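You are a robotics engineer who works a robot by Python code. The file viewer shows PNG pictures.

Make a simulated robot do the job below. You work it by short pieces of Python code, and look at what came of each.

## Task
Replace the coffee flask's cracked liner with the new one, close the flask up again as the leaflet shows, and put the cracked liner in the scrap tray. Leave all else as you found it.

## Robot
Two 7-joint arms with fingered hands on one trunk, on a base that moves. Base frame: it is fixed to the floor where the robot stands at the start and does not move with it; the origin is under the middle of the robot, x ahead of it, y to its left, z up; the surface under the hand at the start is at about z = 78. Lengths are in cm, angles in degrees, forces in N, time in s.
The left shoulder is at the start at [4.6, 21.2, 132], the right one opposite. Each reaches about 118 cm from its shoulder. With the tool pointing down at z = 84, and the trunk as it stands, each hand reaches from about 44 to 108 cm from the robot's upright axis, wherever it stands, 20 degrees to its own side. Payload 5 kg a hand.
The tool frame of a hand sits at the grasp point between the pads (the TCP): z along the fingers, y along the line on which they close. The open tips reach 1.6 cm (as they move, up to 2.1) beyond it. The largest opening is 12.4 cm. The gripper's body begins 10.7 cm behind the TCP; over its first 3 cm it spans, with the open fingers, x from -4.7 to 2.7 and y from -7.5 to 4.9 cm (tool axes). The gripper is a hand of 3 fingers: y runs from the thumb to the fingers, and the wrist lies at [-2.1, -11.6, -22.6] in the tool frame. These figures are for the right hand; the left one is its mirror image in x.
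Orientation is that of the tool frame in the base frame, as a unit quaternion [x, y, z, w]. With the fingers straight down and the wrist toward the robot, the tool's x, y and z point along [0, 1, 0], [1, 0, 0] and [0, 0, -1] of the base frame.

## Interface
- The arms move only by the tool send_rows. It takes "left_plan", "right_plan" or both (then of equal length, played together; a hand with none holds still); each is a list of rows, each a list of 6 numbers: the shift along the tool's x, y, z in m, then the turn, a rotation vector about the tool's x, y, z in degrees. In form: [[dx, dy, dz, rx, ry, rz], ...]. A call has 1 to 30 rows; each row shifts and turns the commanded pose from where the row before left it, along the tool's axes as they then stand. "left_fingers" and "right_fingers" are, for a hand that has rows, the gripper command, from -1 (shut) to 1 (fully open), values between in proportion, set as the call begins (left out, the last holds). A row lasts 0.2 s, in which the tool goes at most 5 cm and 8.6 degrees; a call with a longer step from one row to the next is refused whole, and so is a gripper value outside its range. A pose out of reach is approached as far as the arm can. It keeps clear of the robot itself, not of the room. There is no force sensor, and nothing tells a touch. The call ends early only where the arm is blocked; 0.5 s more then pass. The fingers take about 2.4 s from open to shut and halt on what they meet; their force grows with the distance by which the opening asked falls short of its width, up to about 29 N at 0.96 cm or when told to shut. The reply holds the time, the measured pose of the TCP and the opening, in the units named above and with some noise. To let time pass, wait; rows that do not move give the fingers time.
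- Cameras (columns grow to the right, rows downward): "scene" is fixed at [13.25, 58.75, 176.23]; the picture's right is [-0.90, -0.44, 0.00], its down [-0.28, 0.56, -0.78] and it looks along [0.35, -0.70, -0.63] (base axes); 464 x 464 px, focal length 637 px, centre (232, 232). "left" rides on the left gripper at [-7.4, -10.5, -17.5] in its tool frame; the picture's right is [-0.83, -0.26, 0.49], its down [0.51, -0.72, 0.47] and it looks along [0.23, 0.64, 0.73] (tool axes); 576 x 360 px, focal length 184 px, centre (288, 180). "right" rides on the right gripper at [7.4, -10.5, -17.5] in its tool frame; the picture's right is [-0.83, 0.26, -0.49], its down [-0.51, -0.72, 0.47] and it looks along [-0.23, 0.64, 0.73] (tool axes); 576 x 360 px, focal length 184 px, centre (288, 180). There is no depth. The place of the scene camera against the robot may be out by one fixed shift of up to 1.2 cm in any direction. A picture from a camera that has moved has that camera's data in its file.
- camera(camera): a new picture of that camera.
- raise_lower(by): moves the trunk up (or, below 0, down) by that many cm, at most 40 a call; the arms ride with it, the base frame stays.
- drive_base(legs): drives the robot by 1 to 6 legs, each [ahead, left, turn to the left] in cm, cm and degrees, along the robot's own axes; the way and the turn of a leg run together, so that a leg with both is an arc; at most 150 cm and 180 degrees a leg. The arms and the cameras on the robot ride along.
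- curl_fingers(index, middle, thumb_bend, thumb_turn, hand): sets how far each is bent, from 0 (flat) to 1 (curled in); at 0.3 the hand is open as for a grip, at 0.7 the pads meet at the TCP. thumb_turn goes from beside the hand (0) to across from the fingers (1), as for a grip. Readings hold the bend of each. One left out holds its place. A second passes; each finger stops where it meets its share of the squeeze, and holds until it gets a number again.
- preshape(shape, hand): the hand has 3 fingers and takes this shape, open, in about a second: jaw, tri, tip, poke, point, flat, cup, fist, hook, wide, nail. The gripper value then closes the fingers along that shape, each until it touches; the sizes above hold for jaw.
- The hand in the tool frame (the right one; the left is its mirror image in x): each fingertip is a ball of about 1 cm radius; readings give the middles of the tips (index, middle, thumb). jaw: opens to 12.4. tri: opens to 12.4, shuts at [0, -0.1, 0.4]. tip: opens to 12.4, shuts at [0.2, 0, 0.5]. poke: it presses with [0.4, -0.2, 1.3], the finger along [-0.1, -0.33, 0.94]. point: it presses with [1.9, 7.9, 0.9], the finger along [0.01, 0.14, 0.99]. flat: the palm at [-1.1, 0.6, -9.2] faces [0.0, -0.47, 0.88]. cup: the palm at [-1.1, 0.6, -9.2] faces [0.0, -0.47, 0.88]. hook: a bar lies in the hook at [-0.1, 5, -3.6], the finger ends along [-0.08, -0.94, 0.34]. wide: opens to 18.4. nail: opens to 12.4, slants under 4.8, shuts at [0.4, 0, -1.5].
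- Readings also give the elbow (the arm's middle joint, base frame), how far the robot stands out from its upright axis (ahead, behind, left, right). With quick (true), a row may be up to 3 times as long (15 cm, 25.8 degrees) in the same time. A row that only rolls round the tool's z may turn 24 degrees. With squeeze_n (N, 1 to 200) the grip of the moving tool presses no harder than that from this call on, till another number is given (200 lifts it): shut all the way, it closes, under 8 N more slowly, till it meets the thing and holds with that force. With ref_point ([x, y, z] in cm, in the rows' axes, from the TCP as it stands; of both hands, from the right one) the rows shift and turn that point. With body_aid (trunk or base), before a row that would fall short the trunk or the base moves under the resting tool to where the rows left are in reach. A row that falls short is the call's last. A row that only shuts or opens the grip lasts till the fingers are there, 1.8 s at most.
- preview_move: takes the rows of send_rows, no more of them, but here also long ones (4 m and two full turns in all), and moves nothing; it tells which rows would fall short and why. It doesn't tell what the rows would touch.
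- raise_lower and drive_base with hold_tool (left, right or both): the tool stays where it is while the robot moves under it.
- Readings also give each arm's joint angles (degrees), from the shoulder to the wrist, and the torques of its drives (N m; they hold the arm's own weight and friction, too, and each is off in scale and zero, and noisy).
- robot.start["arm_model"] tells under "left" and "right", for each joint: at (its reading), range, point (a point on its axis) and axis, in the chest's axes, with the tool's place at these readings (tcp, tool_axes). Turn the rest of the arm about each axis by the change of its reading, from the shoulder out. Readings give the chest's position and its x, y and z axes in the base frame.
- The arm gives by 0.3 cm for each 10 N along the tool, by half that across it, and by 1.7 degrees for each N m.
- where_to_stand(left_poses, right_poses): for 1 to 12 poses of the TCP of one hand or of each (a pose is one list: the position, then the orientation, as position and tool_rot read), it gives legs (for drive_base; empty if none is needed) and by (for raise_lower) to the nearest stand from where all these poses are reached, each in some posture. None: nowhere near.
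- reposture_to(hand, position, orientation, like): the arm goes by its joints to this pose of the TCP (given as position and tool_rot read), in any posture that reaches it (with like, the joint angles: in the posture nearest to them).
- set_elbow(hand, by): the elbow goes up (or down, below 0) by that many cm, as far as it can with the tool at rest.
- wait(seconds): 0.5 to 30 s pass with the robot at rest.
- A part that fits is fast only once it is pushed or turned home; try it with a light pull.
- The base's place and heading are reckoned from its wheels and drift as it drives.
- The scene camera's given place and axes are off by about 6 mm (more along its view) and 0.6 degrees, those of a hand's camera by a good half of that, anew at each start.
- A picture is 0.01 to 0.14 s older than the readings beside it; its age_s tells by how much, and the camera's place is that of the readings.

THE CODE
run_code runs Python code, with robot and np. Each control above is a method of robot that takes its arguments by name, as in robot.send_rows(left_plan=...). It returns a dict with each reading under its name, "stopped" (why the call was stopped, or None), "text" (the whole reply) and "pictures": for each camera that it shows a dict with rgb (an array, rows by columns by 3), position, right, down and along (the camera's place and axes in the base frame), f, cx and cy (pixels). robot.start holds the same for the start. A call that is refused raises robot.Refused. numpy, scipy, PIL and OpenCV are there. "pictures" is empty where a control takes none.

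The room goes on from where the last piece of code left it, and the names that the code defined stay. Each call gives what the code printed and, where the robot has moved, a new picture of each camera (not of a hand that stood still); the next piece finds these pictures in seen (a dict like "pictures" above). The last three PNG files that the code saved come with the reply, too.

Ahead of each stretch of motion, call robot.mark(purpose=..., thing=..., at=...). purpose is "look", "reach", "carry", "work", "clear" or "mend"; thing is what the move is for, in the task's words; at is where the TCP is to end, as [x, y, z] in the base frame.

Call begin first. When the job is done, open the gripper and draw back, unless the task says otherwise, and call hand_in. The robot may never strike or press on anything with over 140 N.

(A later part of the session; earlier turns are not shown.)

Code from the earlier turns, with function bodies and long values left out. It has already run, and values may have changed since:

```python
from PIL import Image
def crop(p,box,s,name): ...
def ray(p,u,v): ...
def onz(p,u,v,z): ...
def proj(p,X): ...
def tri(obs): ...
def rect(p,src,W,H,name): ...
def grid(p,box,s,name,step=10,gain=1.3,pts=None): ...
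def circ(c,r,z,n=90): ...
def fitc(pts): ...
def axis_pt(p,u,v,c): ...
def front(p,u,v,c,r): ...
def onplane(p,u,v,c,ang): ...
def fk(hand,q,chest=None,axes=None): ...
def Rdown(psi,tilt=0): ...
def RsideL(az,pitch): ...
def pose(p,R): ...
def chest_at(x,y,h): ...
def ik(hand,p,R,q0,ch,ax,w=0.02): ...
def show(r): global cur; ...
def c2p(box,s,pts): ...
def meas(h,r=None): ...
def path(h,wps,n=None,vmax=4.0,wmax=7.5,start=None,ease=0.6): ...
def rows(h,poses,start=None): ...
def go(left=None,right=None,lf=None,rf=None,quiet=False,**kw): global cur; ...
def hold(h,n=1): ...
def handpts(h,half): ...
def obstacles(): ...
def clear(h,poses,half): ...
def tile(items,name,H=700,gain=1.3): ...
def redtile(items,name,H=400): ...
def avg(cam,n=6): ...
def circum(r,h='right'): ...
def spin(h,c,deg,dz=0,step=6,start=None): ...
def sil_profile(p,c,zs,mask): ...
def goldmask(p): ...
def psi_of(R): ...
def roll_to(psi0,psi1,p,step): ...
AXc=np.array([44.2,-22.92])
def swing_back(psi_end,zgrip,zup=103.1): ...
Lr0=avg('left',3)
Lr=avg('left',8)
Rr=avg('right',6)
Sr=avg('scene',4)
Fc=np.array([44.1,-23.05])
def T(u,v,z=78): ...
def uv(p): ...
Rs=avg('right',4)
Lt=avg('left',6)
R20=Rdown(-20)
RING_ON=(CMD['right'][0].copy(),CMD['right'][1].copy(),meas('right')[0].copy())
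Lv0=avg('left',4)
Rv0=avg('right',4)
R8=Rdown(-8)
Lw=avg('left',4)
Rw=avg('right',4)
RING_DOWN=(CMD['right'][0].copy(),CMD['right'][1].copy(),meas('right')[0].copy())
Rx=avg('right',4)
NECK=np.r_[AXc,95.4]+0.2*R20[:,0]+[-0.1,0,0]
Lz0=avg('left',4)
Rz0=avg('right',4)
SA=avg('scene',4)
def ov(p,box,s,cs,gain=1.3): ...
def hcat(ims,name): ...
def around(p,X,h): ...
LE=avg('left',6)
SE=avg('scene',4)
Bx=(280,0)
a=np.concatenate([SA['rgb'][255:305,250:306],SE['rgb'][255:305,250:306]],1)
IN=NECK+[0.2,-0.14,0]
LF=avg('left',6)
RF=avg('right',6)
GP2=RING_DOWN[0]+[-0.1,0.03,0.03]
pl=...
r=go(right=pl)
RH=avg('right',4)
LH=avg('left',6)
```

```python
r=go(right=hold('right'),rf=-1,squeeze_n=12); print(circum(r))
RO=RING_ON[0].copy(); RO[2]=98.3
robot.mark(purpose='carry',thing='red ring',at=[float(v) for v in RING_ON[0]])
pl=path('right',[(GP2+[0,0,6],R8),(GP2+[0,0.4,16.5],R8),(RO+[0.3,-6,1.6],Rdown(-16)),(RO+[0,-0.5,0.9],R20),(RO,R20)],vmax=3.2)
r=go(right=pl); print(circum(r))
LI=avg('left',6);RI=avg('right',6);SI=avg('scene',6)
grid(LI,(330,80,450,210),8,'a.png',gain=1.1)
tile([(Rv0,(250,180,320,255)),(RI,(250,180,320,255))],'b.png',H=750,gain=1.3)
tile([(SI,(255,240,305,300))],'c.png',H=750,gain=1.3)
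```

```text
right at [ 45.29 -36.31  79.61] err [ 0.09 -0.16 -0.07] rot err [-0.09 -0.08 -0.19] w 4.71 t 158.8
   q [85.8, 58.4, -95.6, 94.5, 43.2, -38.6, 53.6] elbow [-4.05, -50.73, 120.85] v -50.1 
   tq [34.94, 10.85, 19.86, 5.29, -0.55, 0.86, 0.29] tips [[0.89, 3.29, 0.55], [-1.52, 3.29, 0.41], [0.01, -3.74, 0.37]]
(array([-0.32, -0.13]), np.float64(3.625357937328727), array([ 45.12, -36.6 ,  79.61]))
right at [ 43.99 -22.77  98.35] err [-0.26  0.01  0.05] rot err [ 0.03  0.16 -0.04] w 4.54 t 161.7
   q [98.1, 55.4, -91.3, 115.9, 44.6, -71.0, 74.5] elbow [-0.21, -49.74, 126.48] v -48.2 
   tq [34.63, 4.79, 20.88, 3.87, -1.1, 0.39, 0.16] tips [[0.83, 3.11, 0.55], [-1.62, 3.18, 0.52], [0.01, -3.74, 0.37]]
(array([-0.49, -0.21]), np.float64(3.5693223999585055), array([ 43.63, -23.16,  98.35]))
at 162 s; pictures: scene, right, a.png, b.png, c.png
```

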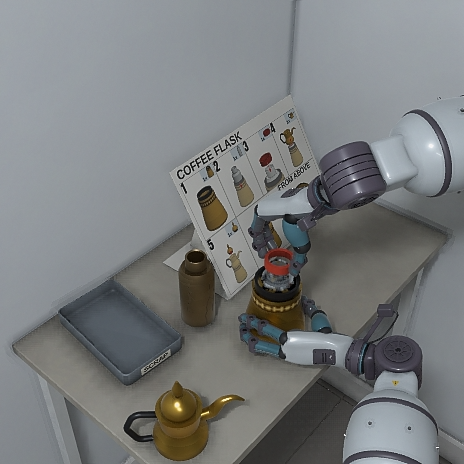

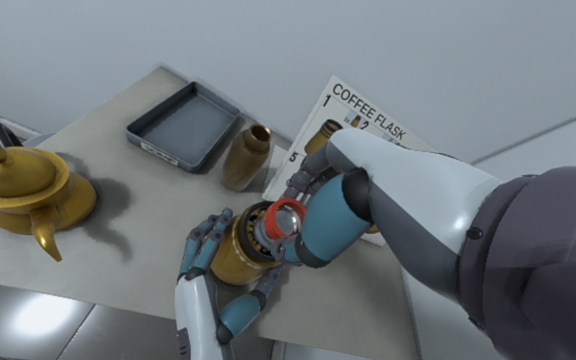

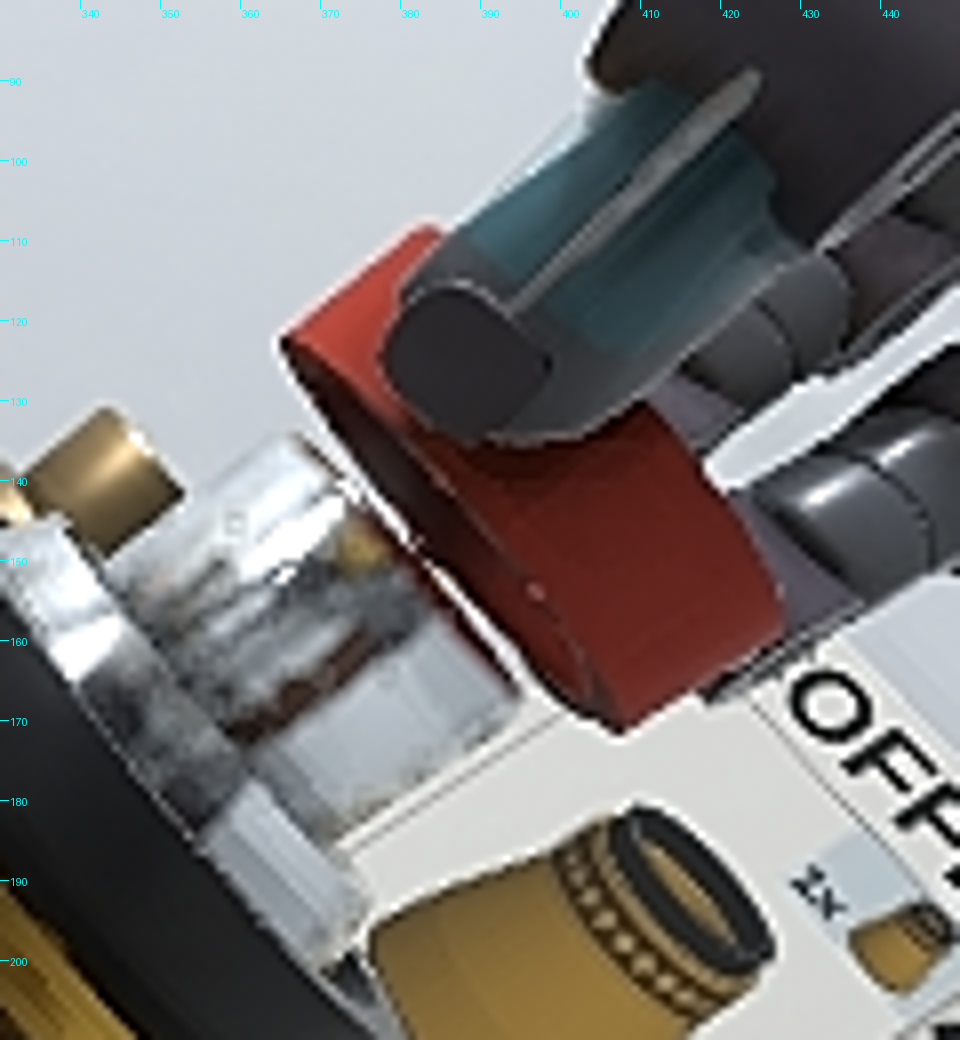

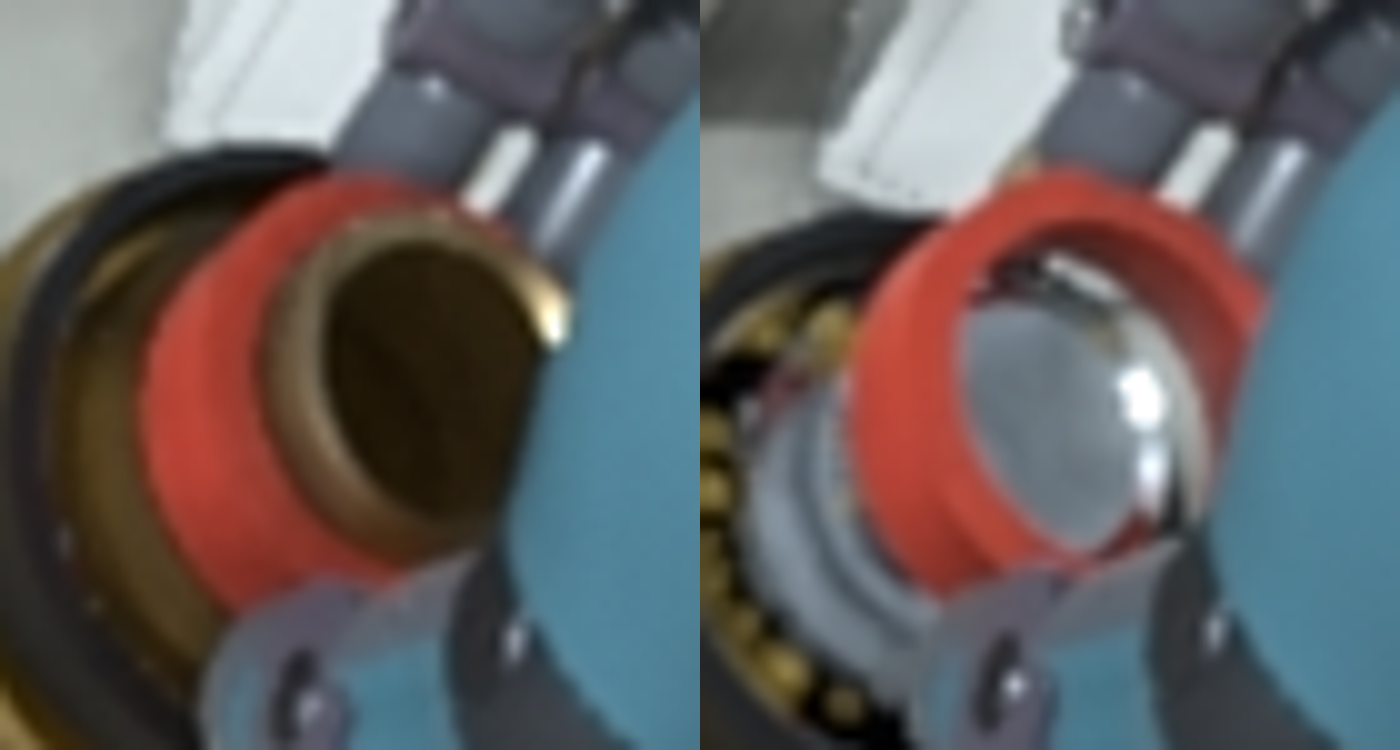

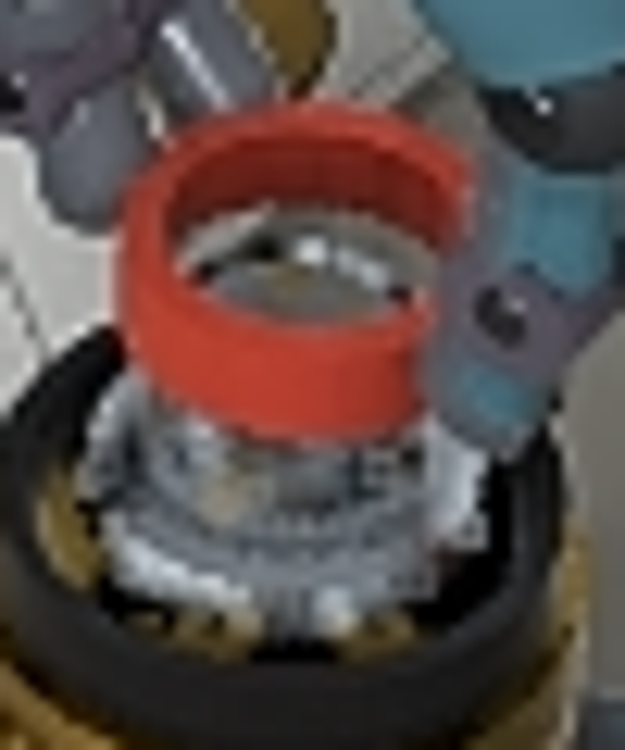

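```python
Bx=(330,80)
for n,q in dict(rBL=(281,342),rBR=(622,735),rTL=(428,222),rTR=(786,628),nL=(200,487),nL2=(255,445),nR=(480,728),nR2=(400,783)).items():
    print(n,np.round(axis_pt(LI,*c2p(Bx,8,[q])[0],Fc),2))
# red mask fit of the ring in all three cameras, against its first seat on the old liner
def redm(p):
    a=p['rgb']; return (a[...,0]-a[...,1])/(a[...,0]+a[...,1]+10)
Bs=(255,240)
print('scene ring L/R',[onz(SI,*c2p(Bs,12.5,[q])[0],98.3) for q in[(113,245),(300,103)]])
cS3=np.array([44.9,-24.45])
for n,q in dict(ringL=(113,260),colL=(-2,500),colR=(568,510),shL=(82,465),shR=(487,480)).items():
    print(n,np.round(axis_pt(SI,*c2p(Bs,12.5,[q])[0],cS3),2))
print(np.round(proj(RI,np.r_[Fc,96.15]),1))
c0=np.array([44.05,-22.75])
hcat([ov(Rv0,(250,180,320,255),10,[(c0,2.03,96.15),(c0,2.83,95.3),(c0,2.83,93.68)]),ov(RI,(250,180,320,255),10,[(c0,2.03,96.15),(c0,2.83,98.37),(c0,2.83,96.75)])],'b.png')
```

```text
rBL [96.78  2.83]
rBR [96.81  2.94]
rTL [98.64  2.84]
rTR [98.6   2.91]
nL [95.14  2.09]
nL2 [95.89  2.08]
nR [95.79  2.06]
nR2 [94.77  2.08]
scene ring L/R [array([ 47.11, -22.84,  98.3 ]), array([ 45.9 , -27.04,  98.3 ])]
ringL [97.44  2.65]
colL [92.52  4.24]
colR [93.11  4.4 ]
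shL [93.26  2.98]
shR [93.52  3.15]
[284.2 223. ]
at 162 s; pictures: b.png
```

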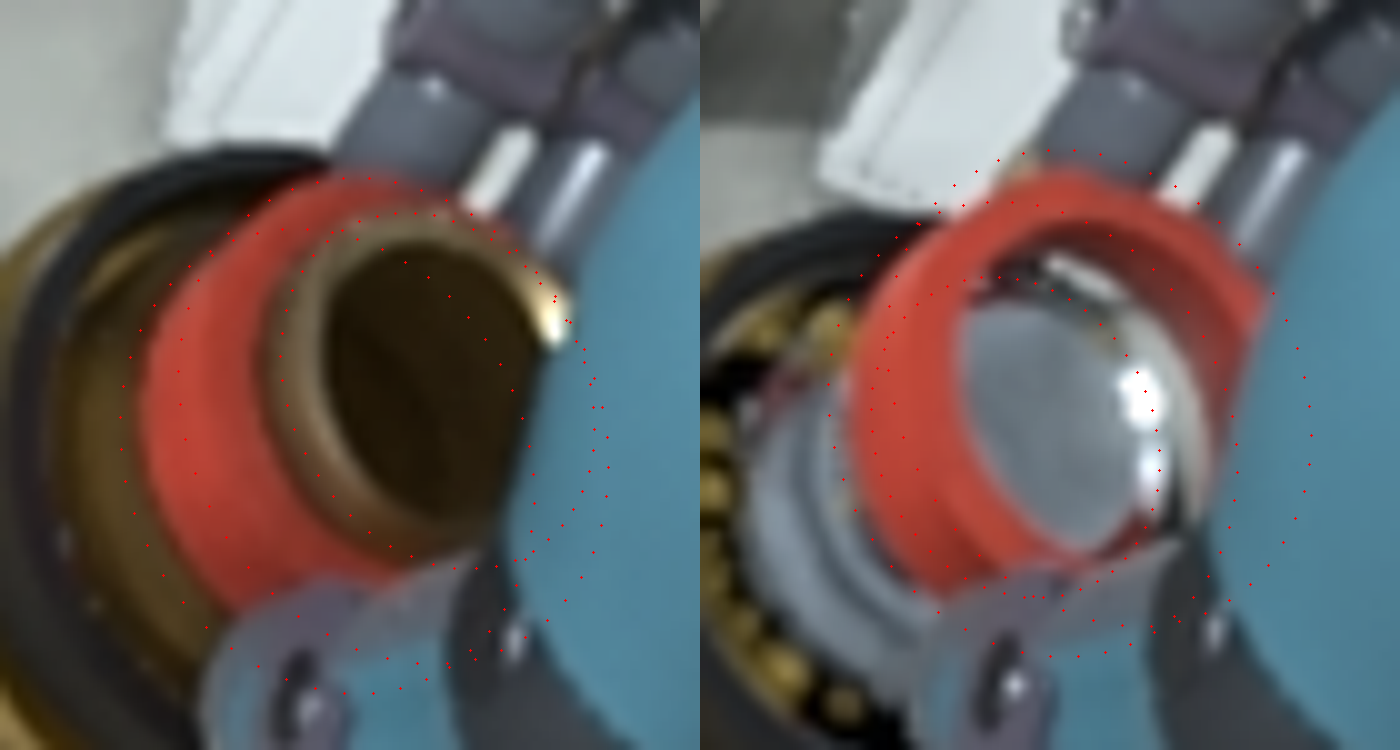

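```python
RO2=RO+[0.27,0.02,-0.35]
r=go(right=[(RO2,R20)]); 
p=meas('right')[0]; d=np.array([44.32,-22.74])-p[:2]; print('left to correct',d)
LJ=avg('left',6)
grid(LJ,(330,80,450,210),8,'a.png',gain=1.1)
```

```text
right at [ 44.54 -22.74  98.08] err [0.02 0.02 0.13] rot err [-0.07  0.09 -0.11] w 4.54 t 162.5
   q [97.8, 55.1, -91.3, 115.4, 44.3, -70.6, 74.3] elbow [-0.19, -49.9, 126.36] v -48.3 
   tq [35.68, 4.19, 20.69, 3.74, -1.33, 0.4, 0.35] tips [[0.83, 3.11, 0.55], [-1.62, 3.18, 0.52], [0.01, -3.74, 0.37]]
left to correct [-0.22  0.  ]
at 162 s; pictures: scene, right, a.png
```

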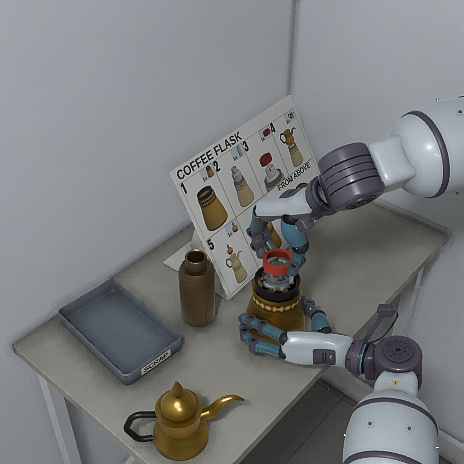

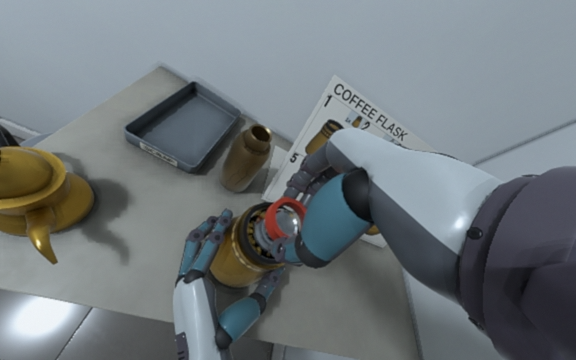

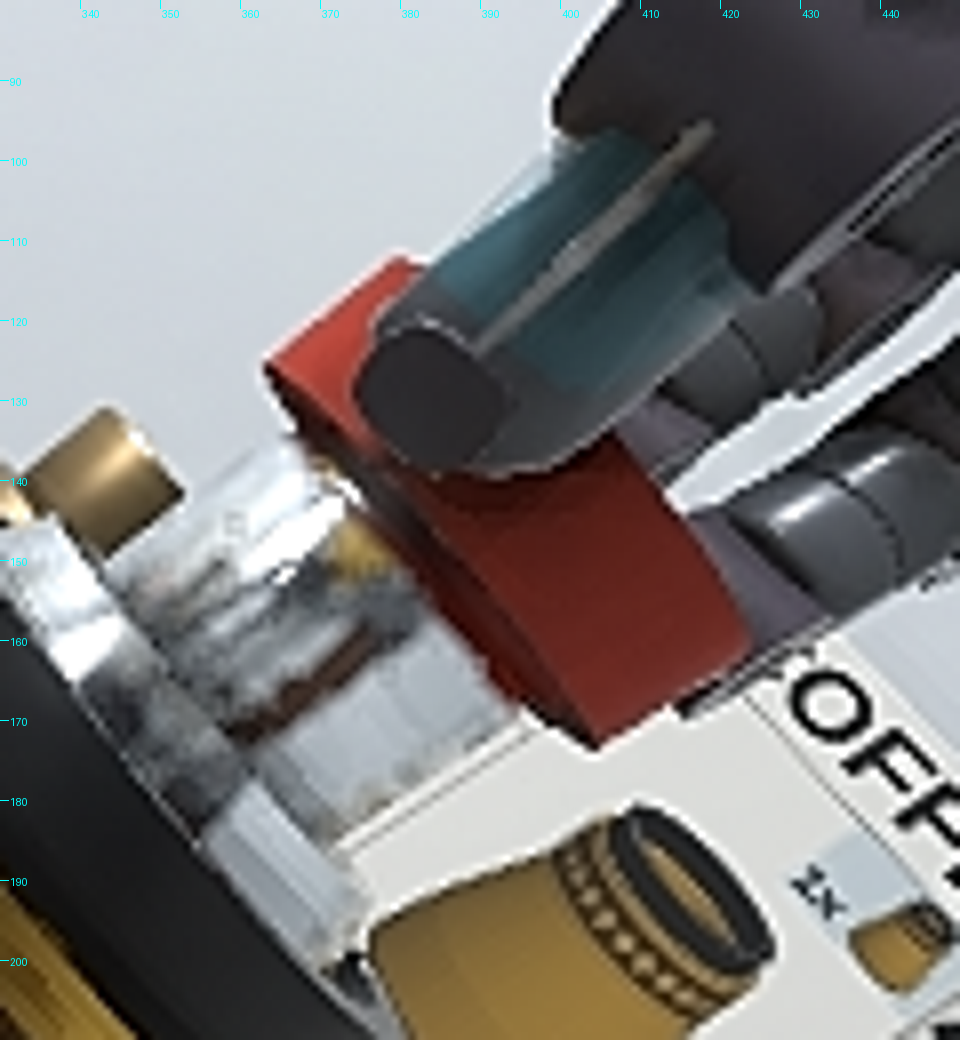

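```python
for n,q in dict(rBL=(264,367),rBR=(597,750),rTL=(400,254),rTR=(753,645),nL=(200,487),nR=(480,728)).items():
    print(n,np.round(axis_pt(LJ,*c2p(Bx,8,[q])[0],Fc),2))
RJ=avg('right',8)
hcat([ov(Rv0,(250,180,320,255),10,[(c0,2.03,96.15),(c0,2.83,95.3),(c0,2.83,93.68)]),ov(RJ,(250,180,320,255),10,[(c0,2.03,96.15),(c0,2.83,98.1),(c0,2.83,96.48)])],'b.png')
print(Rv0['position'],RI['position'],RJ['position'])
```

```text
rBL [96.48  2.73]
rBR [96.53  2.94]
rTL [98.24  2.76]
rTR [98.28  2.88]
nL [95.14  2.09]
nR [95.79  2.06]
[ 37.07 -12.23 112.74] [ 36.67 -12.13 115.82] [ 36.99 -12.21 115.51]
at 162 s; pictures: b.png
```

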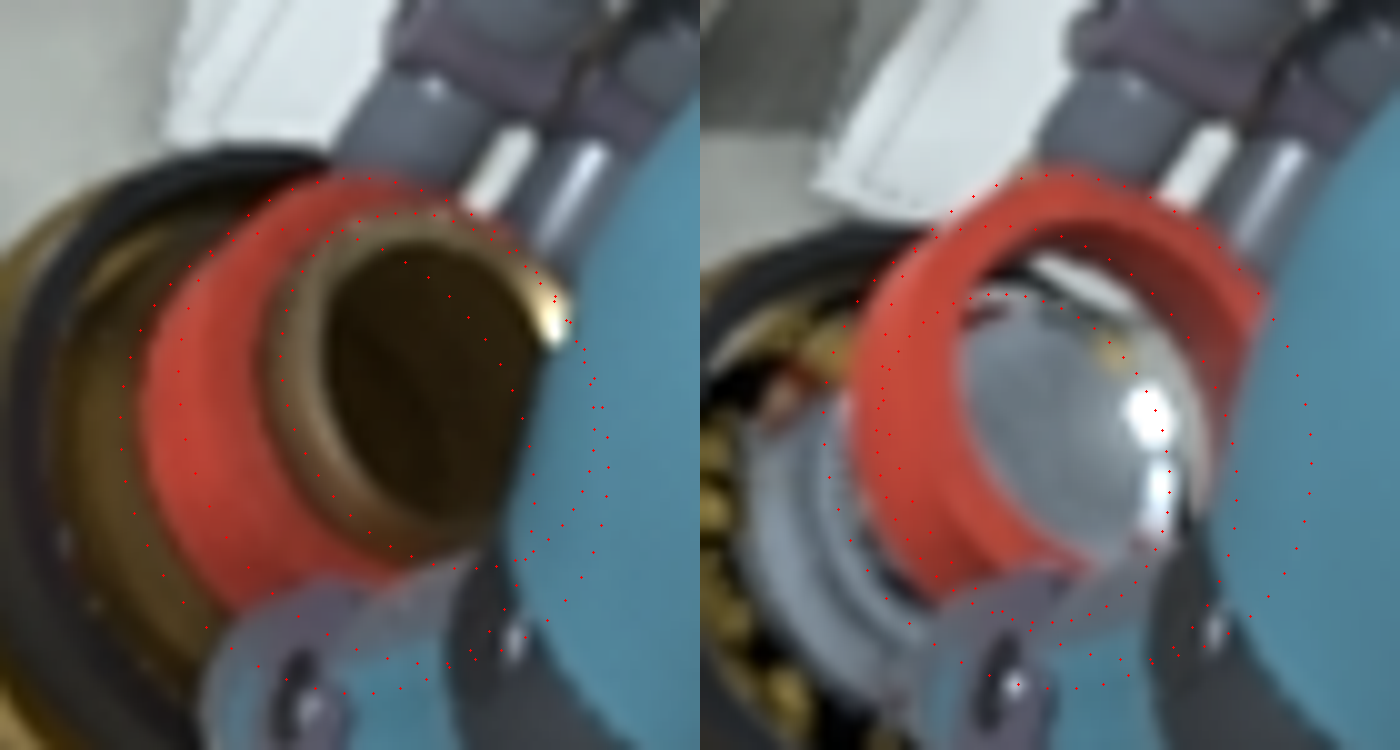

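```python
xy=RO2[:2]+[-0.06,0.06]
pl=[(np.r_[xy,z],R20) for z in(97.6,97.2,96.6,96.0,95.5,95.15)]
r=go(right=pl); print(circum(r))
LK=avg('left',6);RK=avg('right',4)
tile([(Lv0,(290,100,420,240)),(LK,(290,100,420,240))],'a.png',H=800,gain=1.2)
tile([(Rv0,(250,180,320,255)),(RK,(250,180,320,255))],'b.png',H=700,gain=1.3)
```

```text
right at [ 44.27 -22.67  95.24] err [-0.19  0.03  0.09] rot err [-0.09 -0.07  0.05] w 4.65 t 164.0
   q [95.4, 54.7, -91.7, 114.5, 41.6, -69.2, 75.3] elbow [0.17, -49.65, 124.82] v -48.0 
   tq [34.67, 6.27, 19.36, 4.29, -1.15, 0.33, 0.2] tips [[0.83, 3.11, 0.55], [-1.62, 3.18, 0.52], [-0.09, -3.68, 0.32]]
(array([-0.49, -0.17]), np.float64(3.5341517386910155), array([ 43.94, -23.07,  95.24]))
at 164 s; pictures: scene, right, a.png, b.png
```

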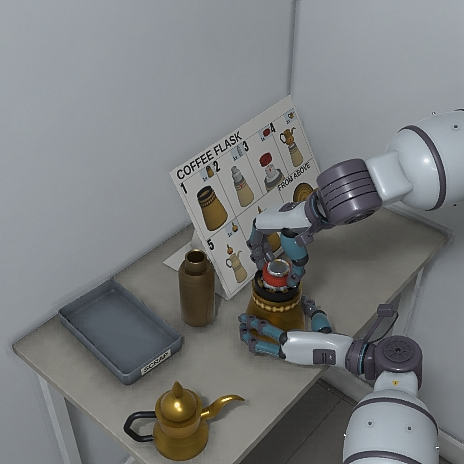

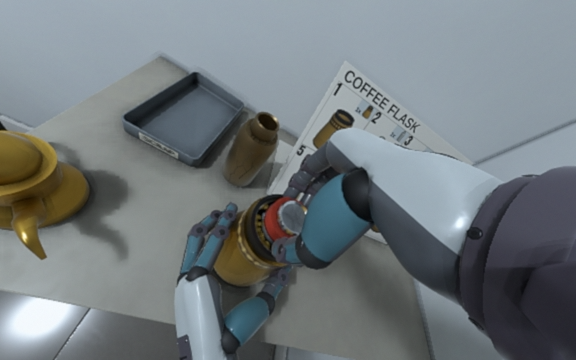

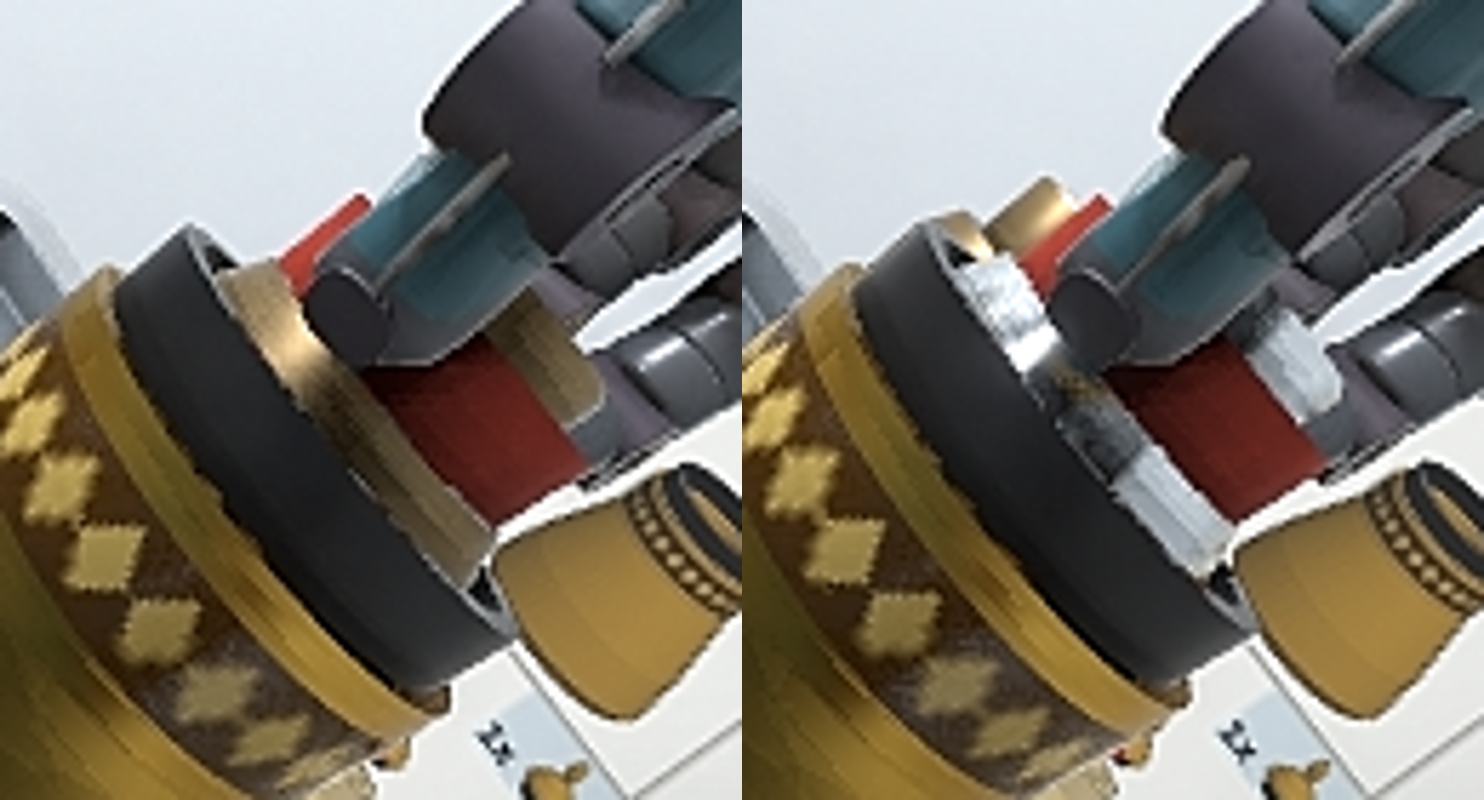

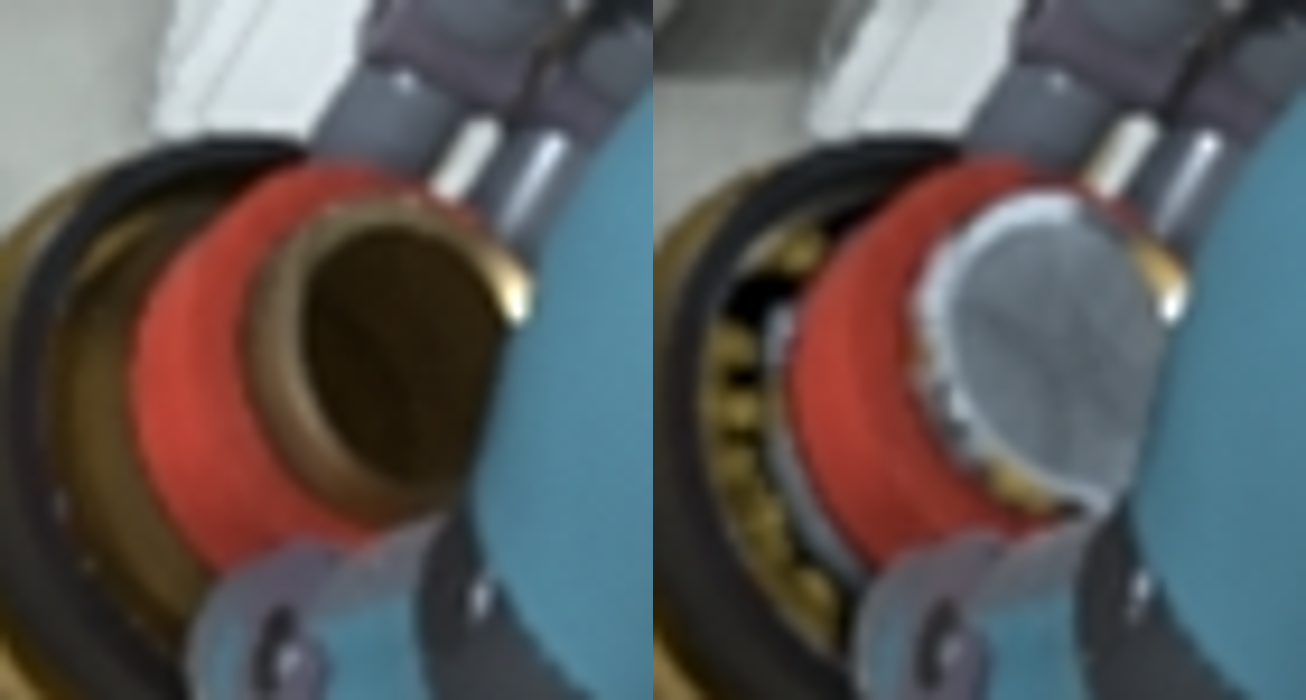

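```python
robot.mark(purpose='clear',thing='red ring',at=[*map(float,xy),99.0])
r=go(right=hold('right'),rf=0.5,quiet=True)
HG=np.array([49.06,5.76,85.25]); R24=Rdown(-24)
robot.mark(purpose='reach',thing="flask's top",at=[float(v) for v in HG])
pl=path('right',[(np.r_[xy+[0,0.3],98.6],R20),([46.3,-10,99.8],R20),(HG+[-0.2,-1.2,12.5],R24),(HG+[0,0,6],R24),(HG,R24)],vmax=3.6)
r=go(right=pl)
LL=avg('left',6);RL_=avg('right',6)
tile([(Lt,(290,110,420,240)),(LL,(290,110,420,240))],'a.png',H=800,gain=1.2)
tile([(Rs,(220,150,360,300)),(RL_,(220,150,360,300))],'b.png',H=750,gain=1.3)
```

```text
right at [ 44.26 -22.69  95.2 ] err [-0.2   0.01  0.05] rot err [-0.09 -0.07  0.05] w 9.23 t 165.8
right at [49.01  5.68 85.27] err [-0.05 -0.08  0.02] rot err [0.19 0.12 0.33] w 9.23 t 169.3
   q [89.4, 21.1, -97.1, 101.8, 32.3, -84.0, 97.8] elbow [19.11, -30.99, 116.37] v -25.1 
   tq [40.92, -0.46, 19.64, 6.78, -1.42, -0.21, 0.29] tips [[0.86, 5.6, 0.48], [-1.67, 5.63, 0.48], [-0.02, -5.84, 0.29]]
at 169 s; pictures: scene, right, a.png, b.png
```

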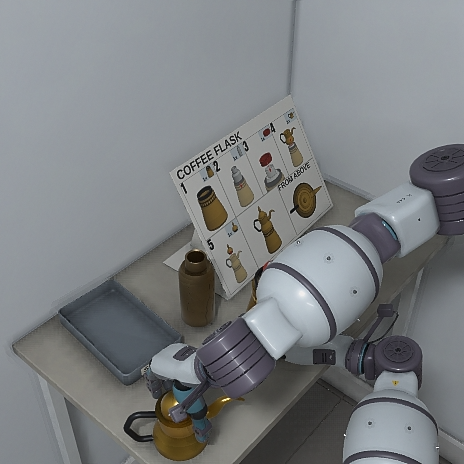

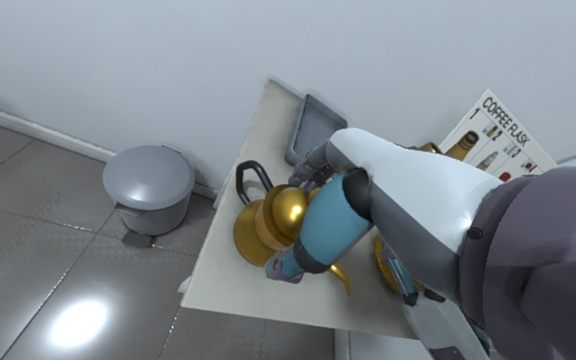

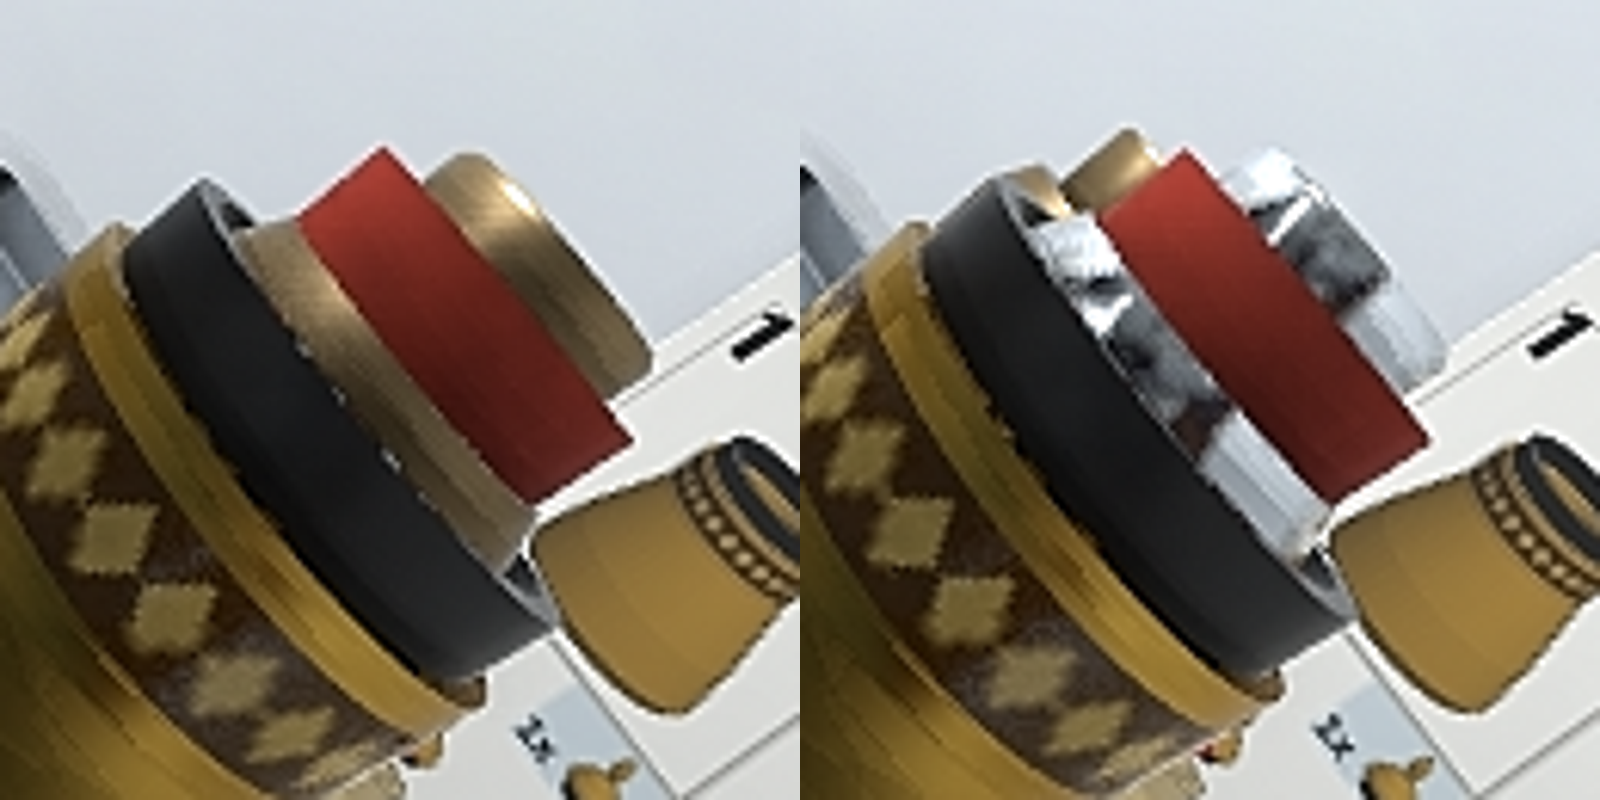

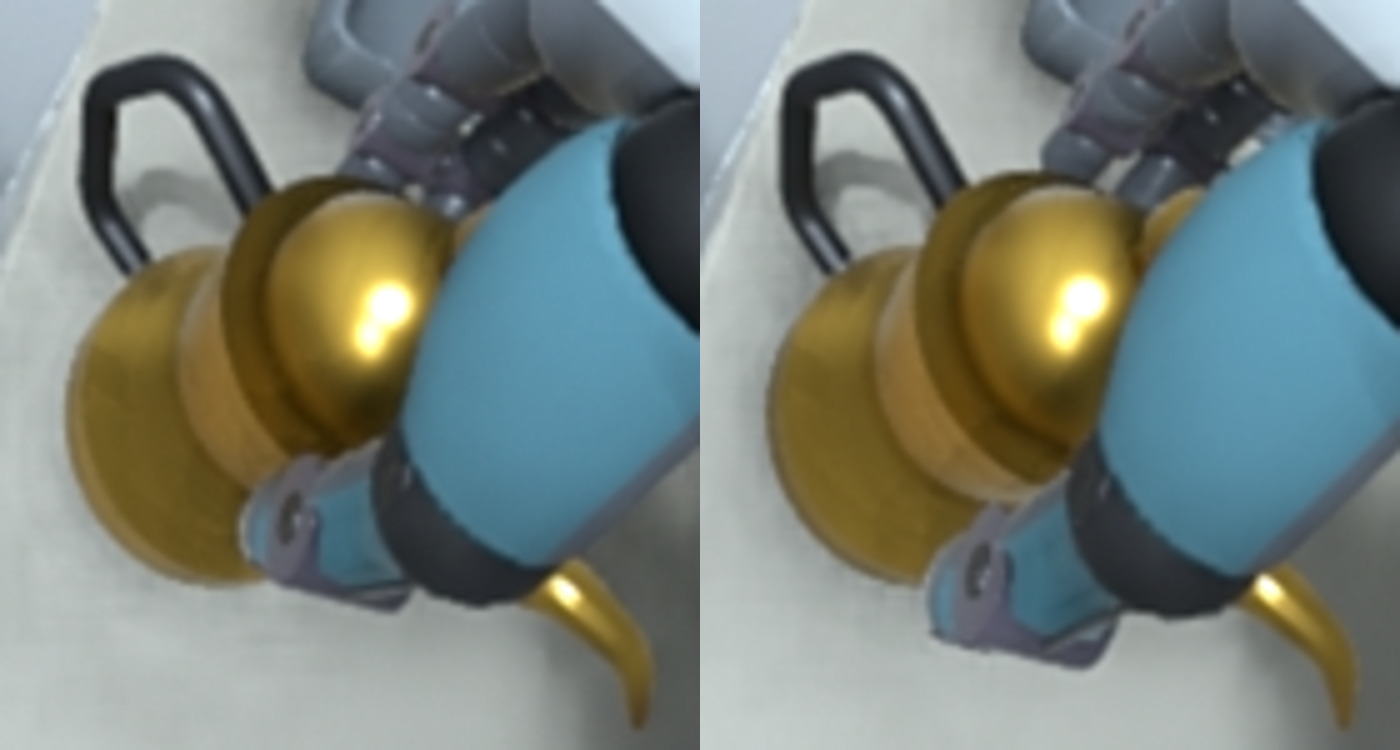

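```python
r=go(right=hold('right'),rf=-1,squeeze_n=200); print(circum(r))
R33=Rdown(33)
HO=np.r_[AXc,100.75]
robot.mark(purpose='carry',thing="flask's top",at=[*map(float,AXc),100.0])
pl=path('right',[(HG+[0,0,6],R24),(HG+[-0.3,-1.5,15.5],Rdown(-20)),([46.8,-8,106.0],Rdown(5)),(HO+[0.3,1.8,5.3],Rdown(30)),(HO+[0,0,3.4],R33),(HO,R33)],vmax=3.3)
print(np.array([q for q,_ in pl]))
r=go(right=pl); print(circum(r))
LM=avg('left',8);RM=avg('right',6);SM=avg('scene',6)
tile([(Lr,(290,100,420,240)),(LM,(290,100,420,240))],'a.png',H=800,gain=1.2)
tile([(Rr,(200,160,330,300)),(RM,(200,160,330,300))],'b.png',H=750,gain=1.3)
tile([(Sr,(245,255,310,320)),(SM,(245,255,310,320))],'c.png',H=750,gain=1.5)
```

```text
right at [48.92  5.71 85.13] err [-0.14 -0.05 -0.12] rot err [0.03 0.16 0.33] w 6.18 t 171.3
   q [89.3, 21.1, -97.1, 101.9, 32.2, -84.0, 97.9] elbow [19.03, -30.97, 116.52] v -25.1 
   tq [42.62, -0.69, 19.69, 6.22, -1.49, -0.06, 0.3] tips [[0.9, 4.39, 0.51], [-1.56, 4.0, 0.46], [-0.05, -4.27, 0.27]]
(array([0.32, 0.07]), np.float64(4.357165595595311), array([49.12,  5.98, 85.13]))
[[ 49.06   5.76  86.88]
 [ 49.06   5.76  89.26]
 [ 49.06   5.74  92.32]
 [ 48.99   5.42  95.79]
 [ 48.87   4.83  99.  ]
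 [ 48.71   4.   101.2 ]
 [ 48.39   2.02 102.94]
 [ 47.91  -1.03 104.46]
 [ 47.36  -4.52 105.54]
 [ 46.83  -7.82 106.  ]
 [ 46.3  -10.93 106.02]
 [ 45.72 -14.22 106.04]
 [ 45.14 -17.43 106.05]
 [ 44.64 -20.31 106.05]
 [ 44.23 -22.76 104.7 ]
 [ 44.2  -22.92 102.51]
 [ 44.2  -22.92 100.75]]
right at [ 44.09 -22.94 100.67] err [-0.11 -0.02 -0.08] rot err [ 0.    0.   -0.23] w 6.03 t 175.2
   q [98.6, 59.8, -88.1, 106.7, 83.6, -48.1, -0.6] elbow [-3.51, -51.42, 127.51] v -50.6 
   tq [37.8, 5.32, 23.46, 3.84, 0.12, 1.33, 0.19] tips [[0.9, 4.39, 0.51], [-1.56, 4.0, 0.46], [0.03, -4.3, 0.46]]
(array([0.33, 0.06]), np.float64(4.368963772263197), array([ 43.96, -22.63, 100.67]))
at 175 s; pictures: scene, right, a.png, b.png, c.png
```

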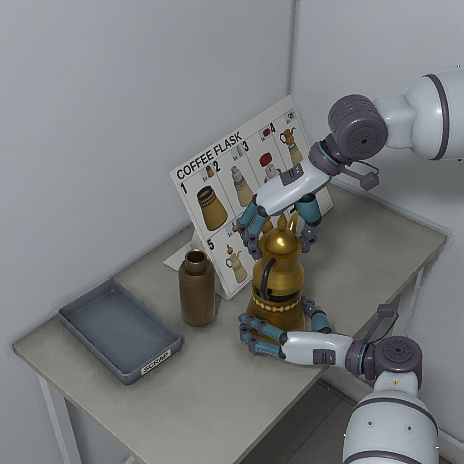

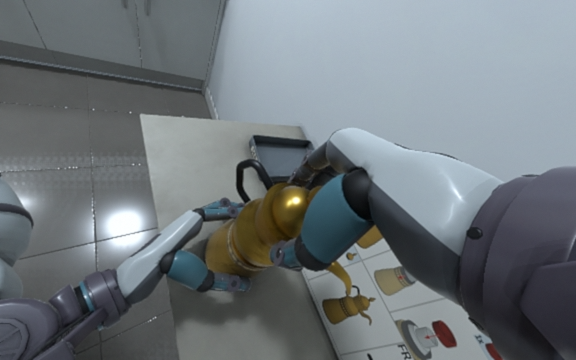

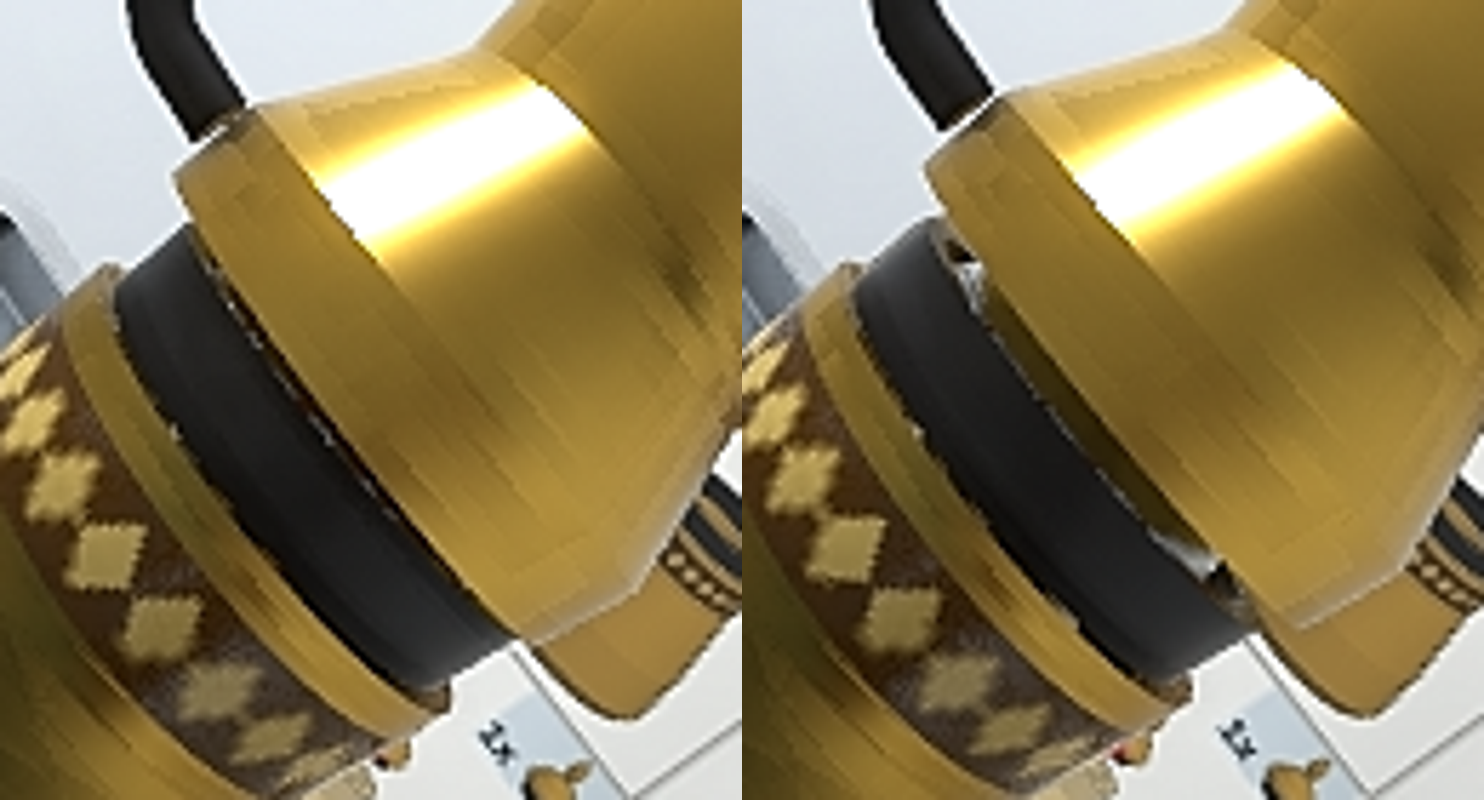

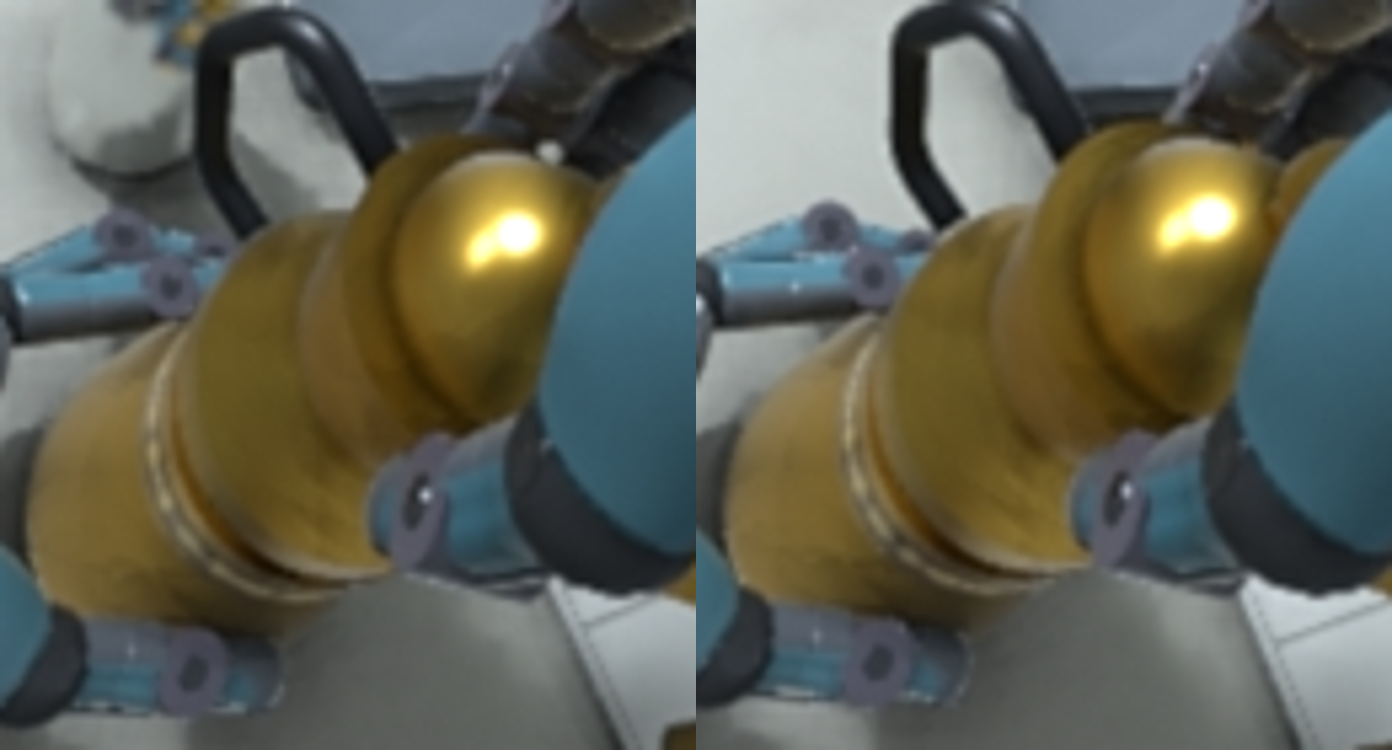

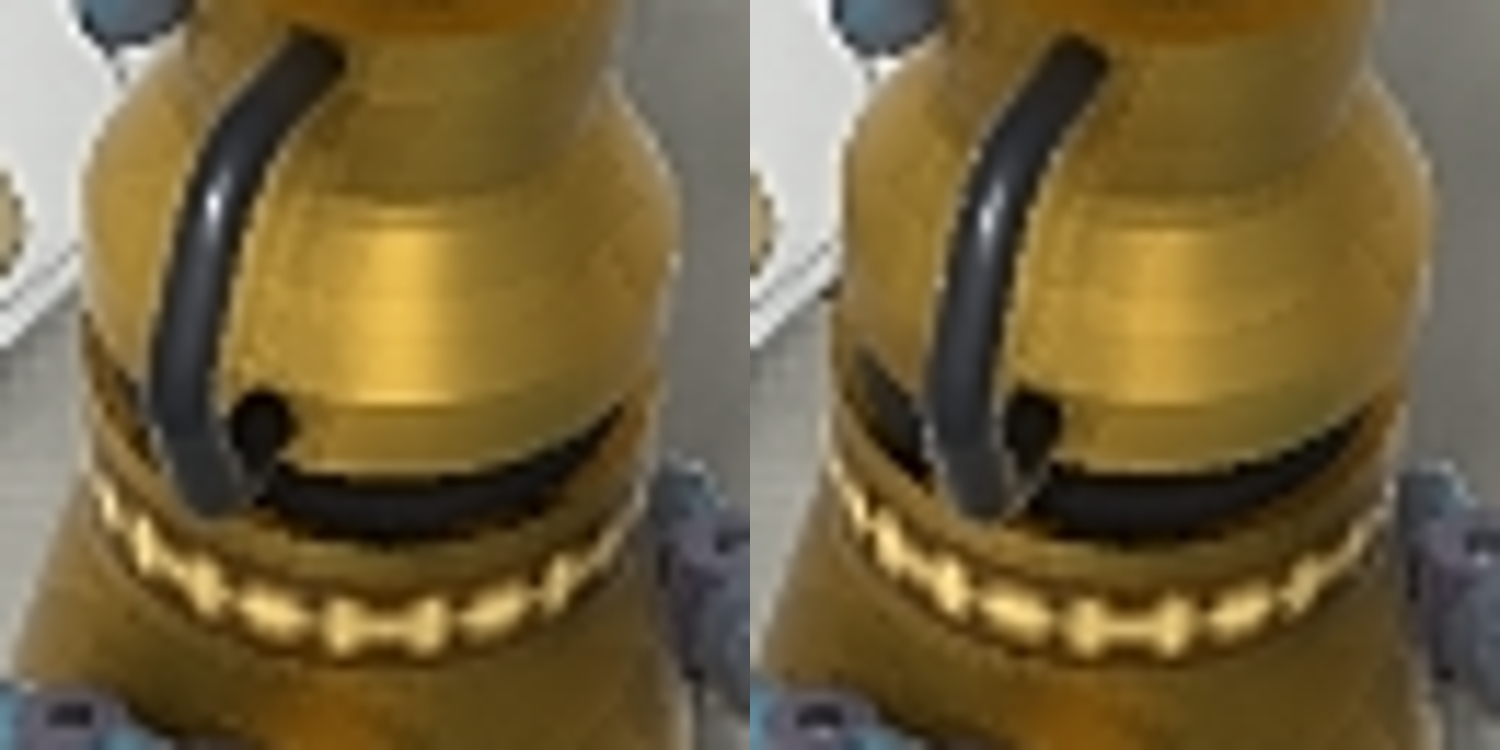

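```python
robot.mark(purpose='work',thing="flask's top",at=[*map(float,AXc),99.7])
xy=AXc+[0.08,0.0]
r=go(right=[(np.r_[xy,z],R33) for z in(100.4,100.05,99.75)]); print(circum(r)); print(r['left_position'],r['left_joint torques'])
LN=avg('left',6)
tile([(Lr0,(290,120,400,240)),(LN,(290,120,400,240))],'a.png',H=800,gain=1.2)
```

```text
right at [ 44.29 -22.85  99.97] err [0.01 0.07 0.22] rot err [-0.21 -0.15 -0.23] w 6.03 t 176.3
   q [97.9, 59.6, -88.2, 106.3, 83.0, -47.5, -0.7] elbow [-3.57, -51.49, 126.79] v -50.7 
   tq [35.12, 3.1, 21.12, 5.9, 0.8, 0.88, 0.41] tips [[0.9, 4.39, 0.51], [-1.54, 3.99, 0.43], [0.03, -4.3, 0.46]]
(array([0.36, 0.06]), np.float64(4.368050858067228), array([ 44.14, -22.52,  99.97]))
[43.94, -22.83, 84.02] [29.32, -10.75, 0.5, 4.0, 0.22, 0.13, -0.75]
at 176 s; pictures: scene, right, a.png
```

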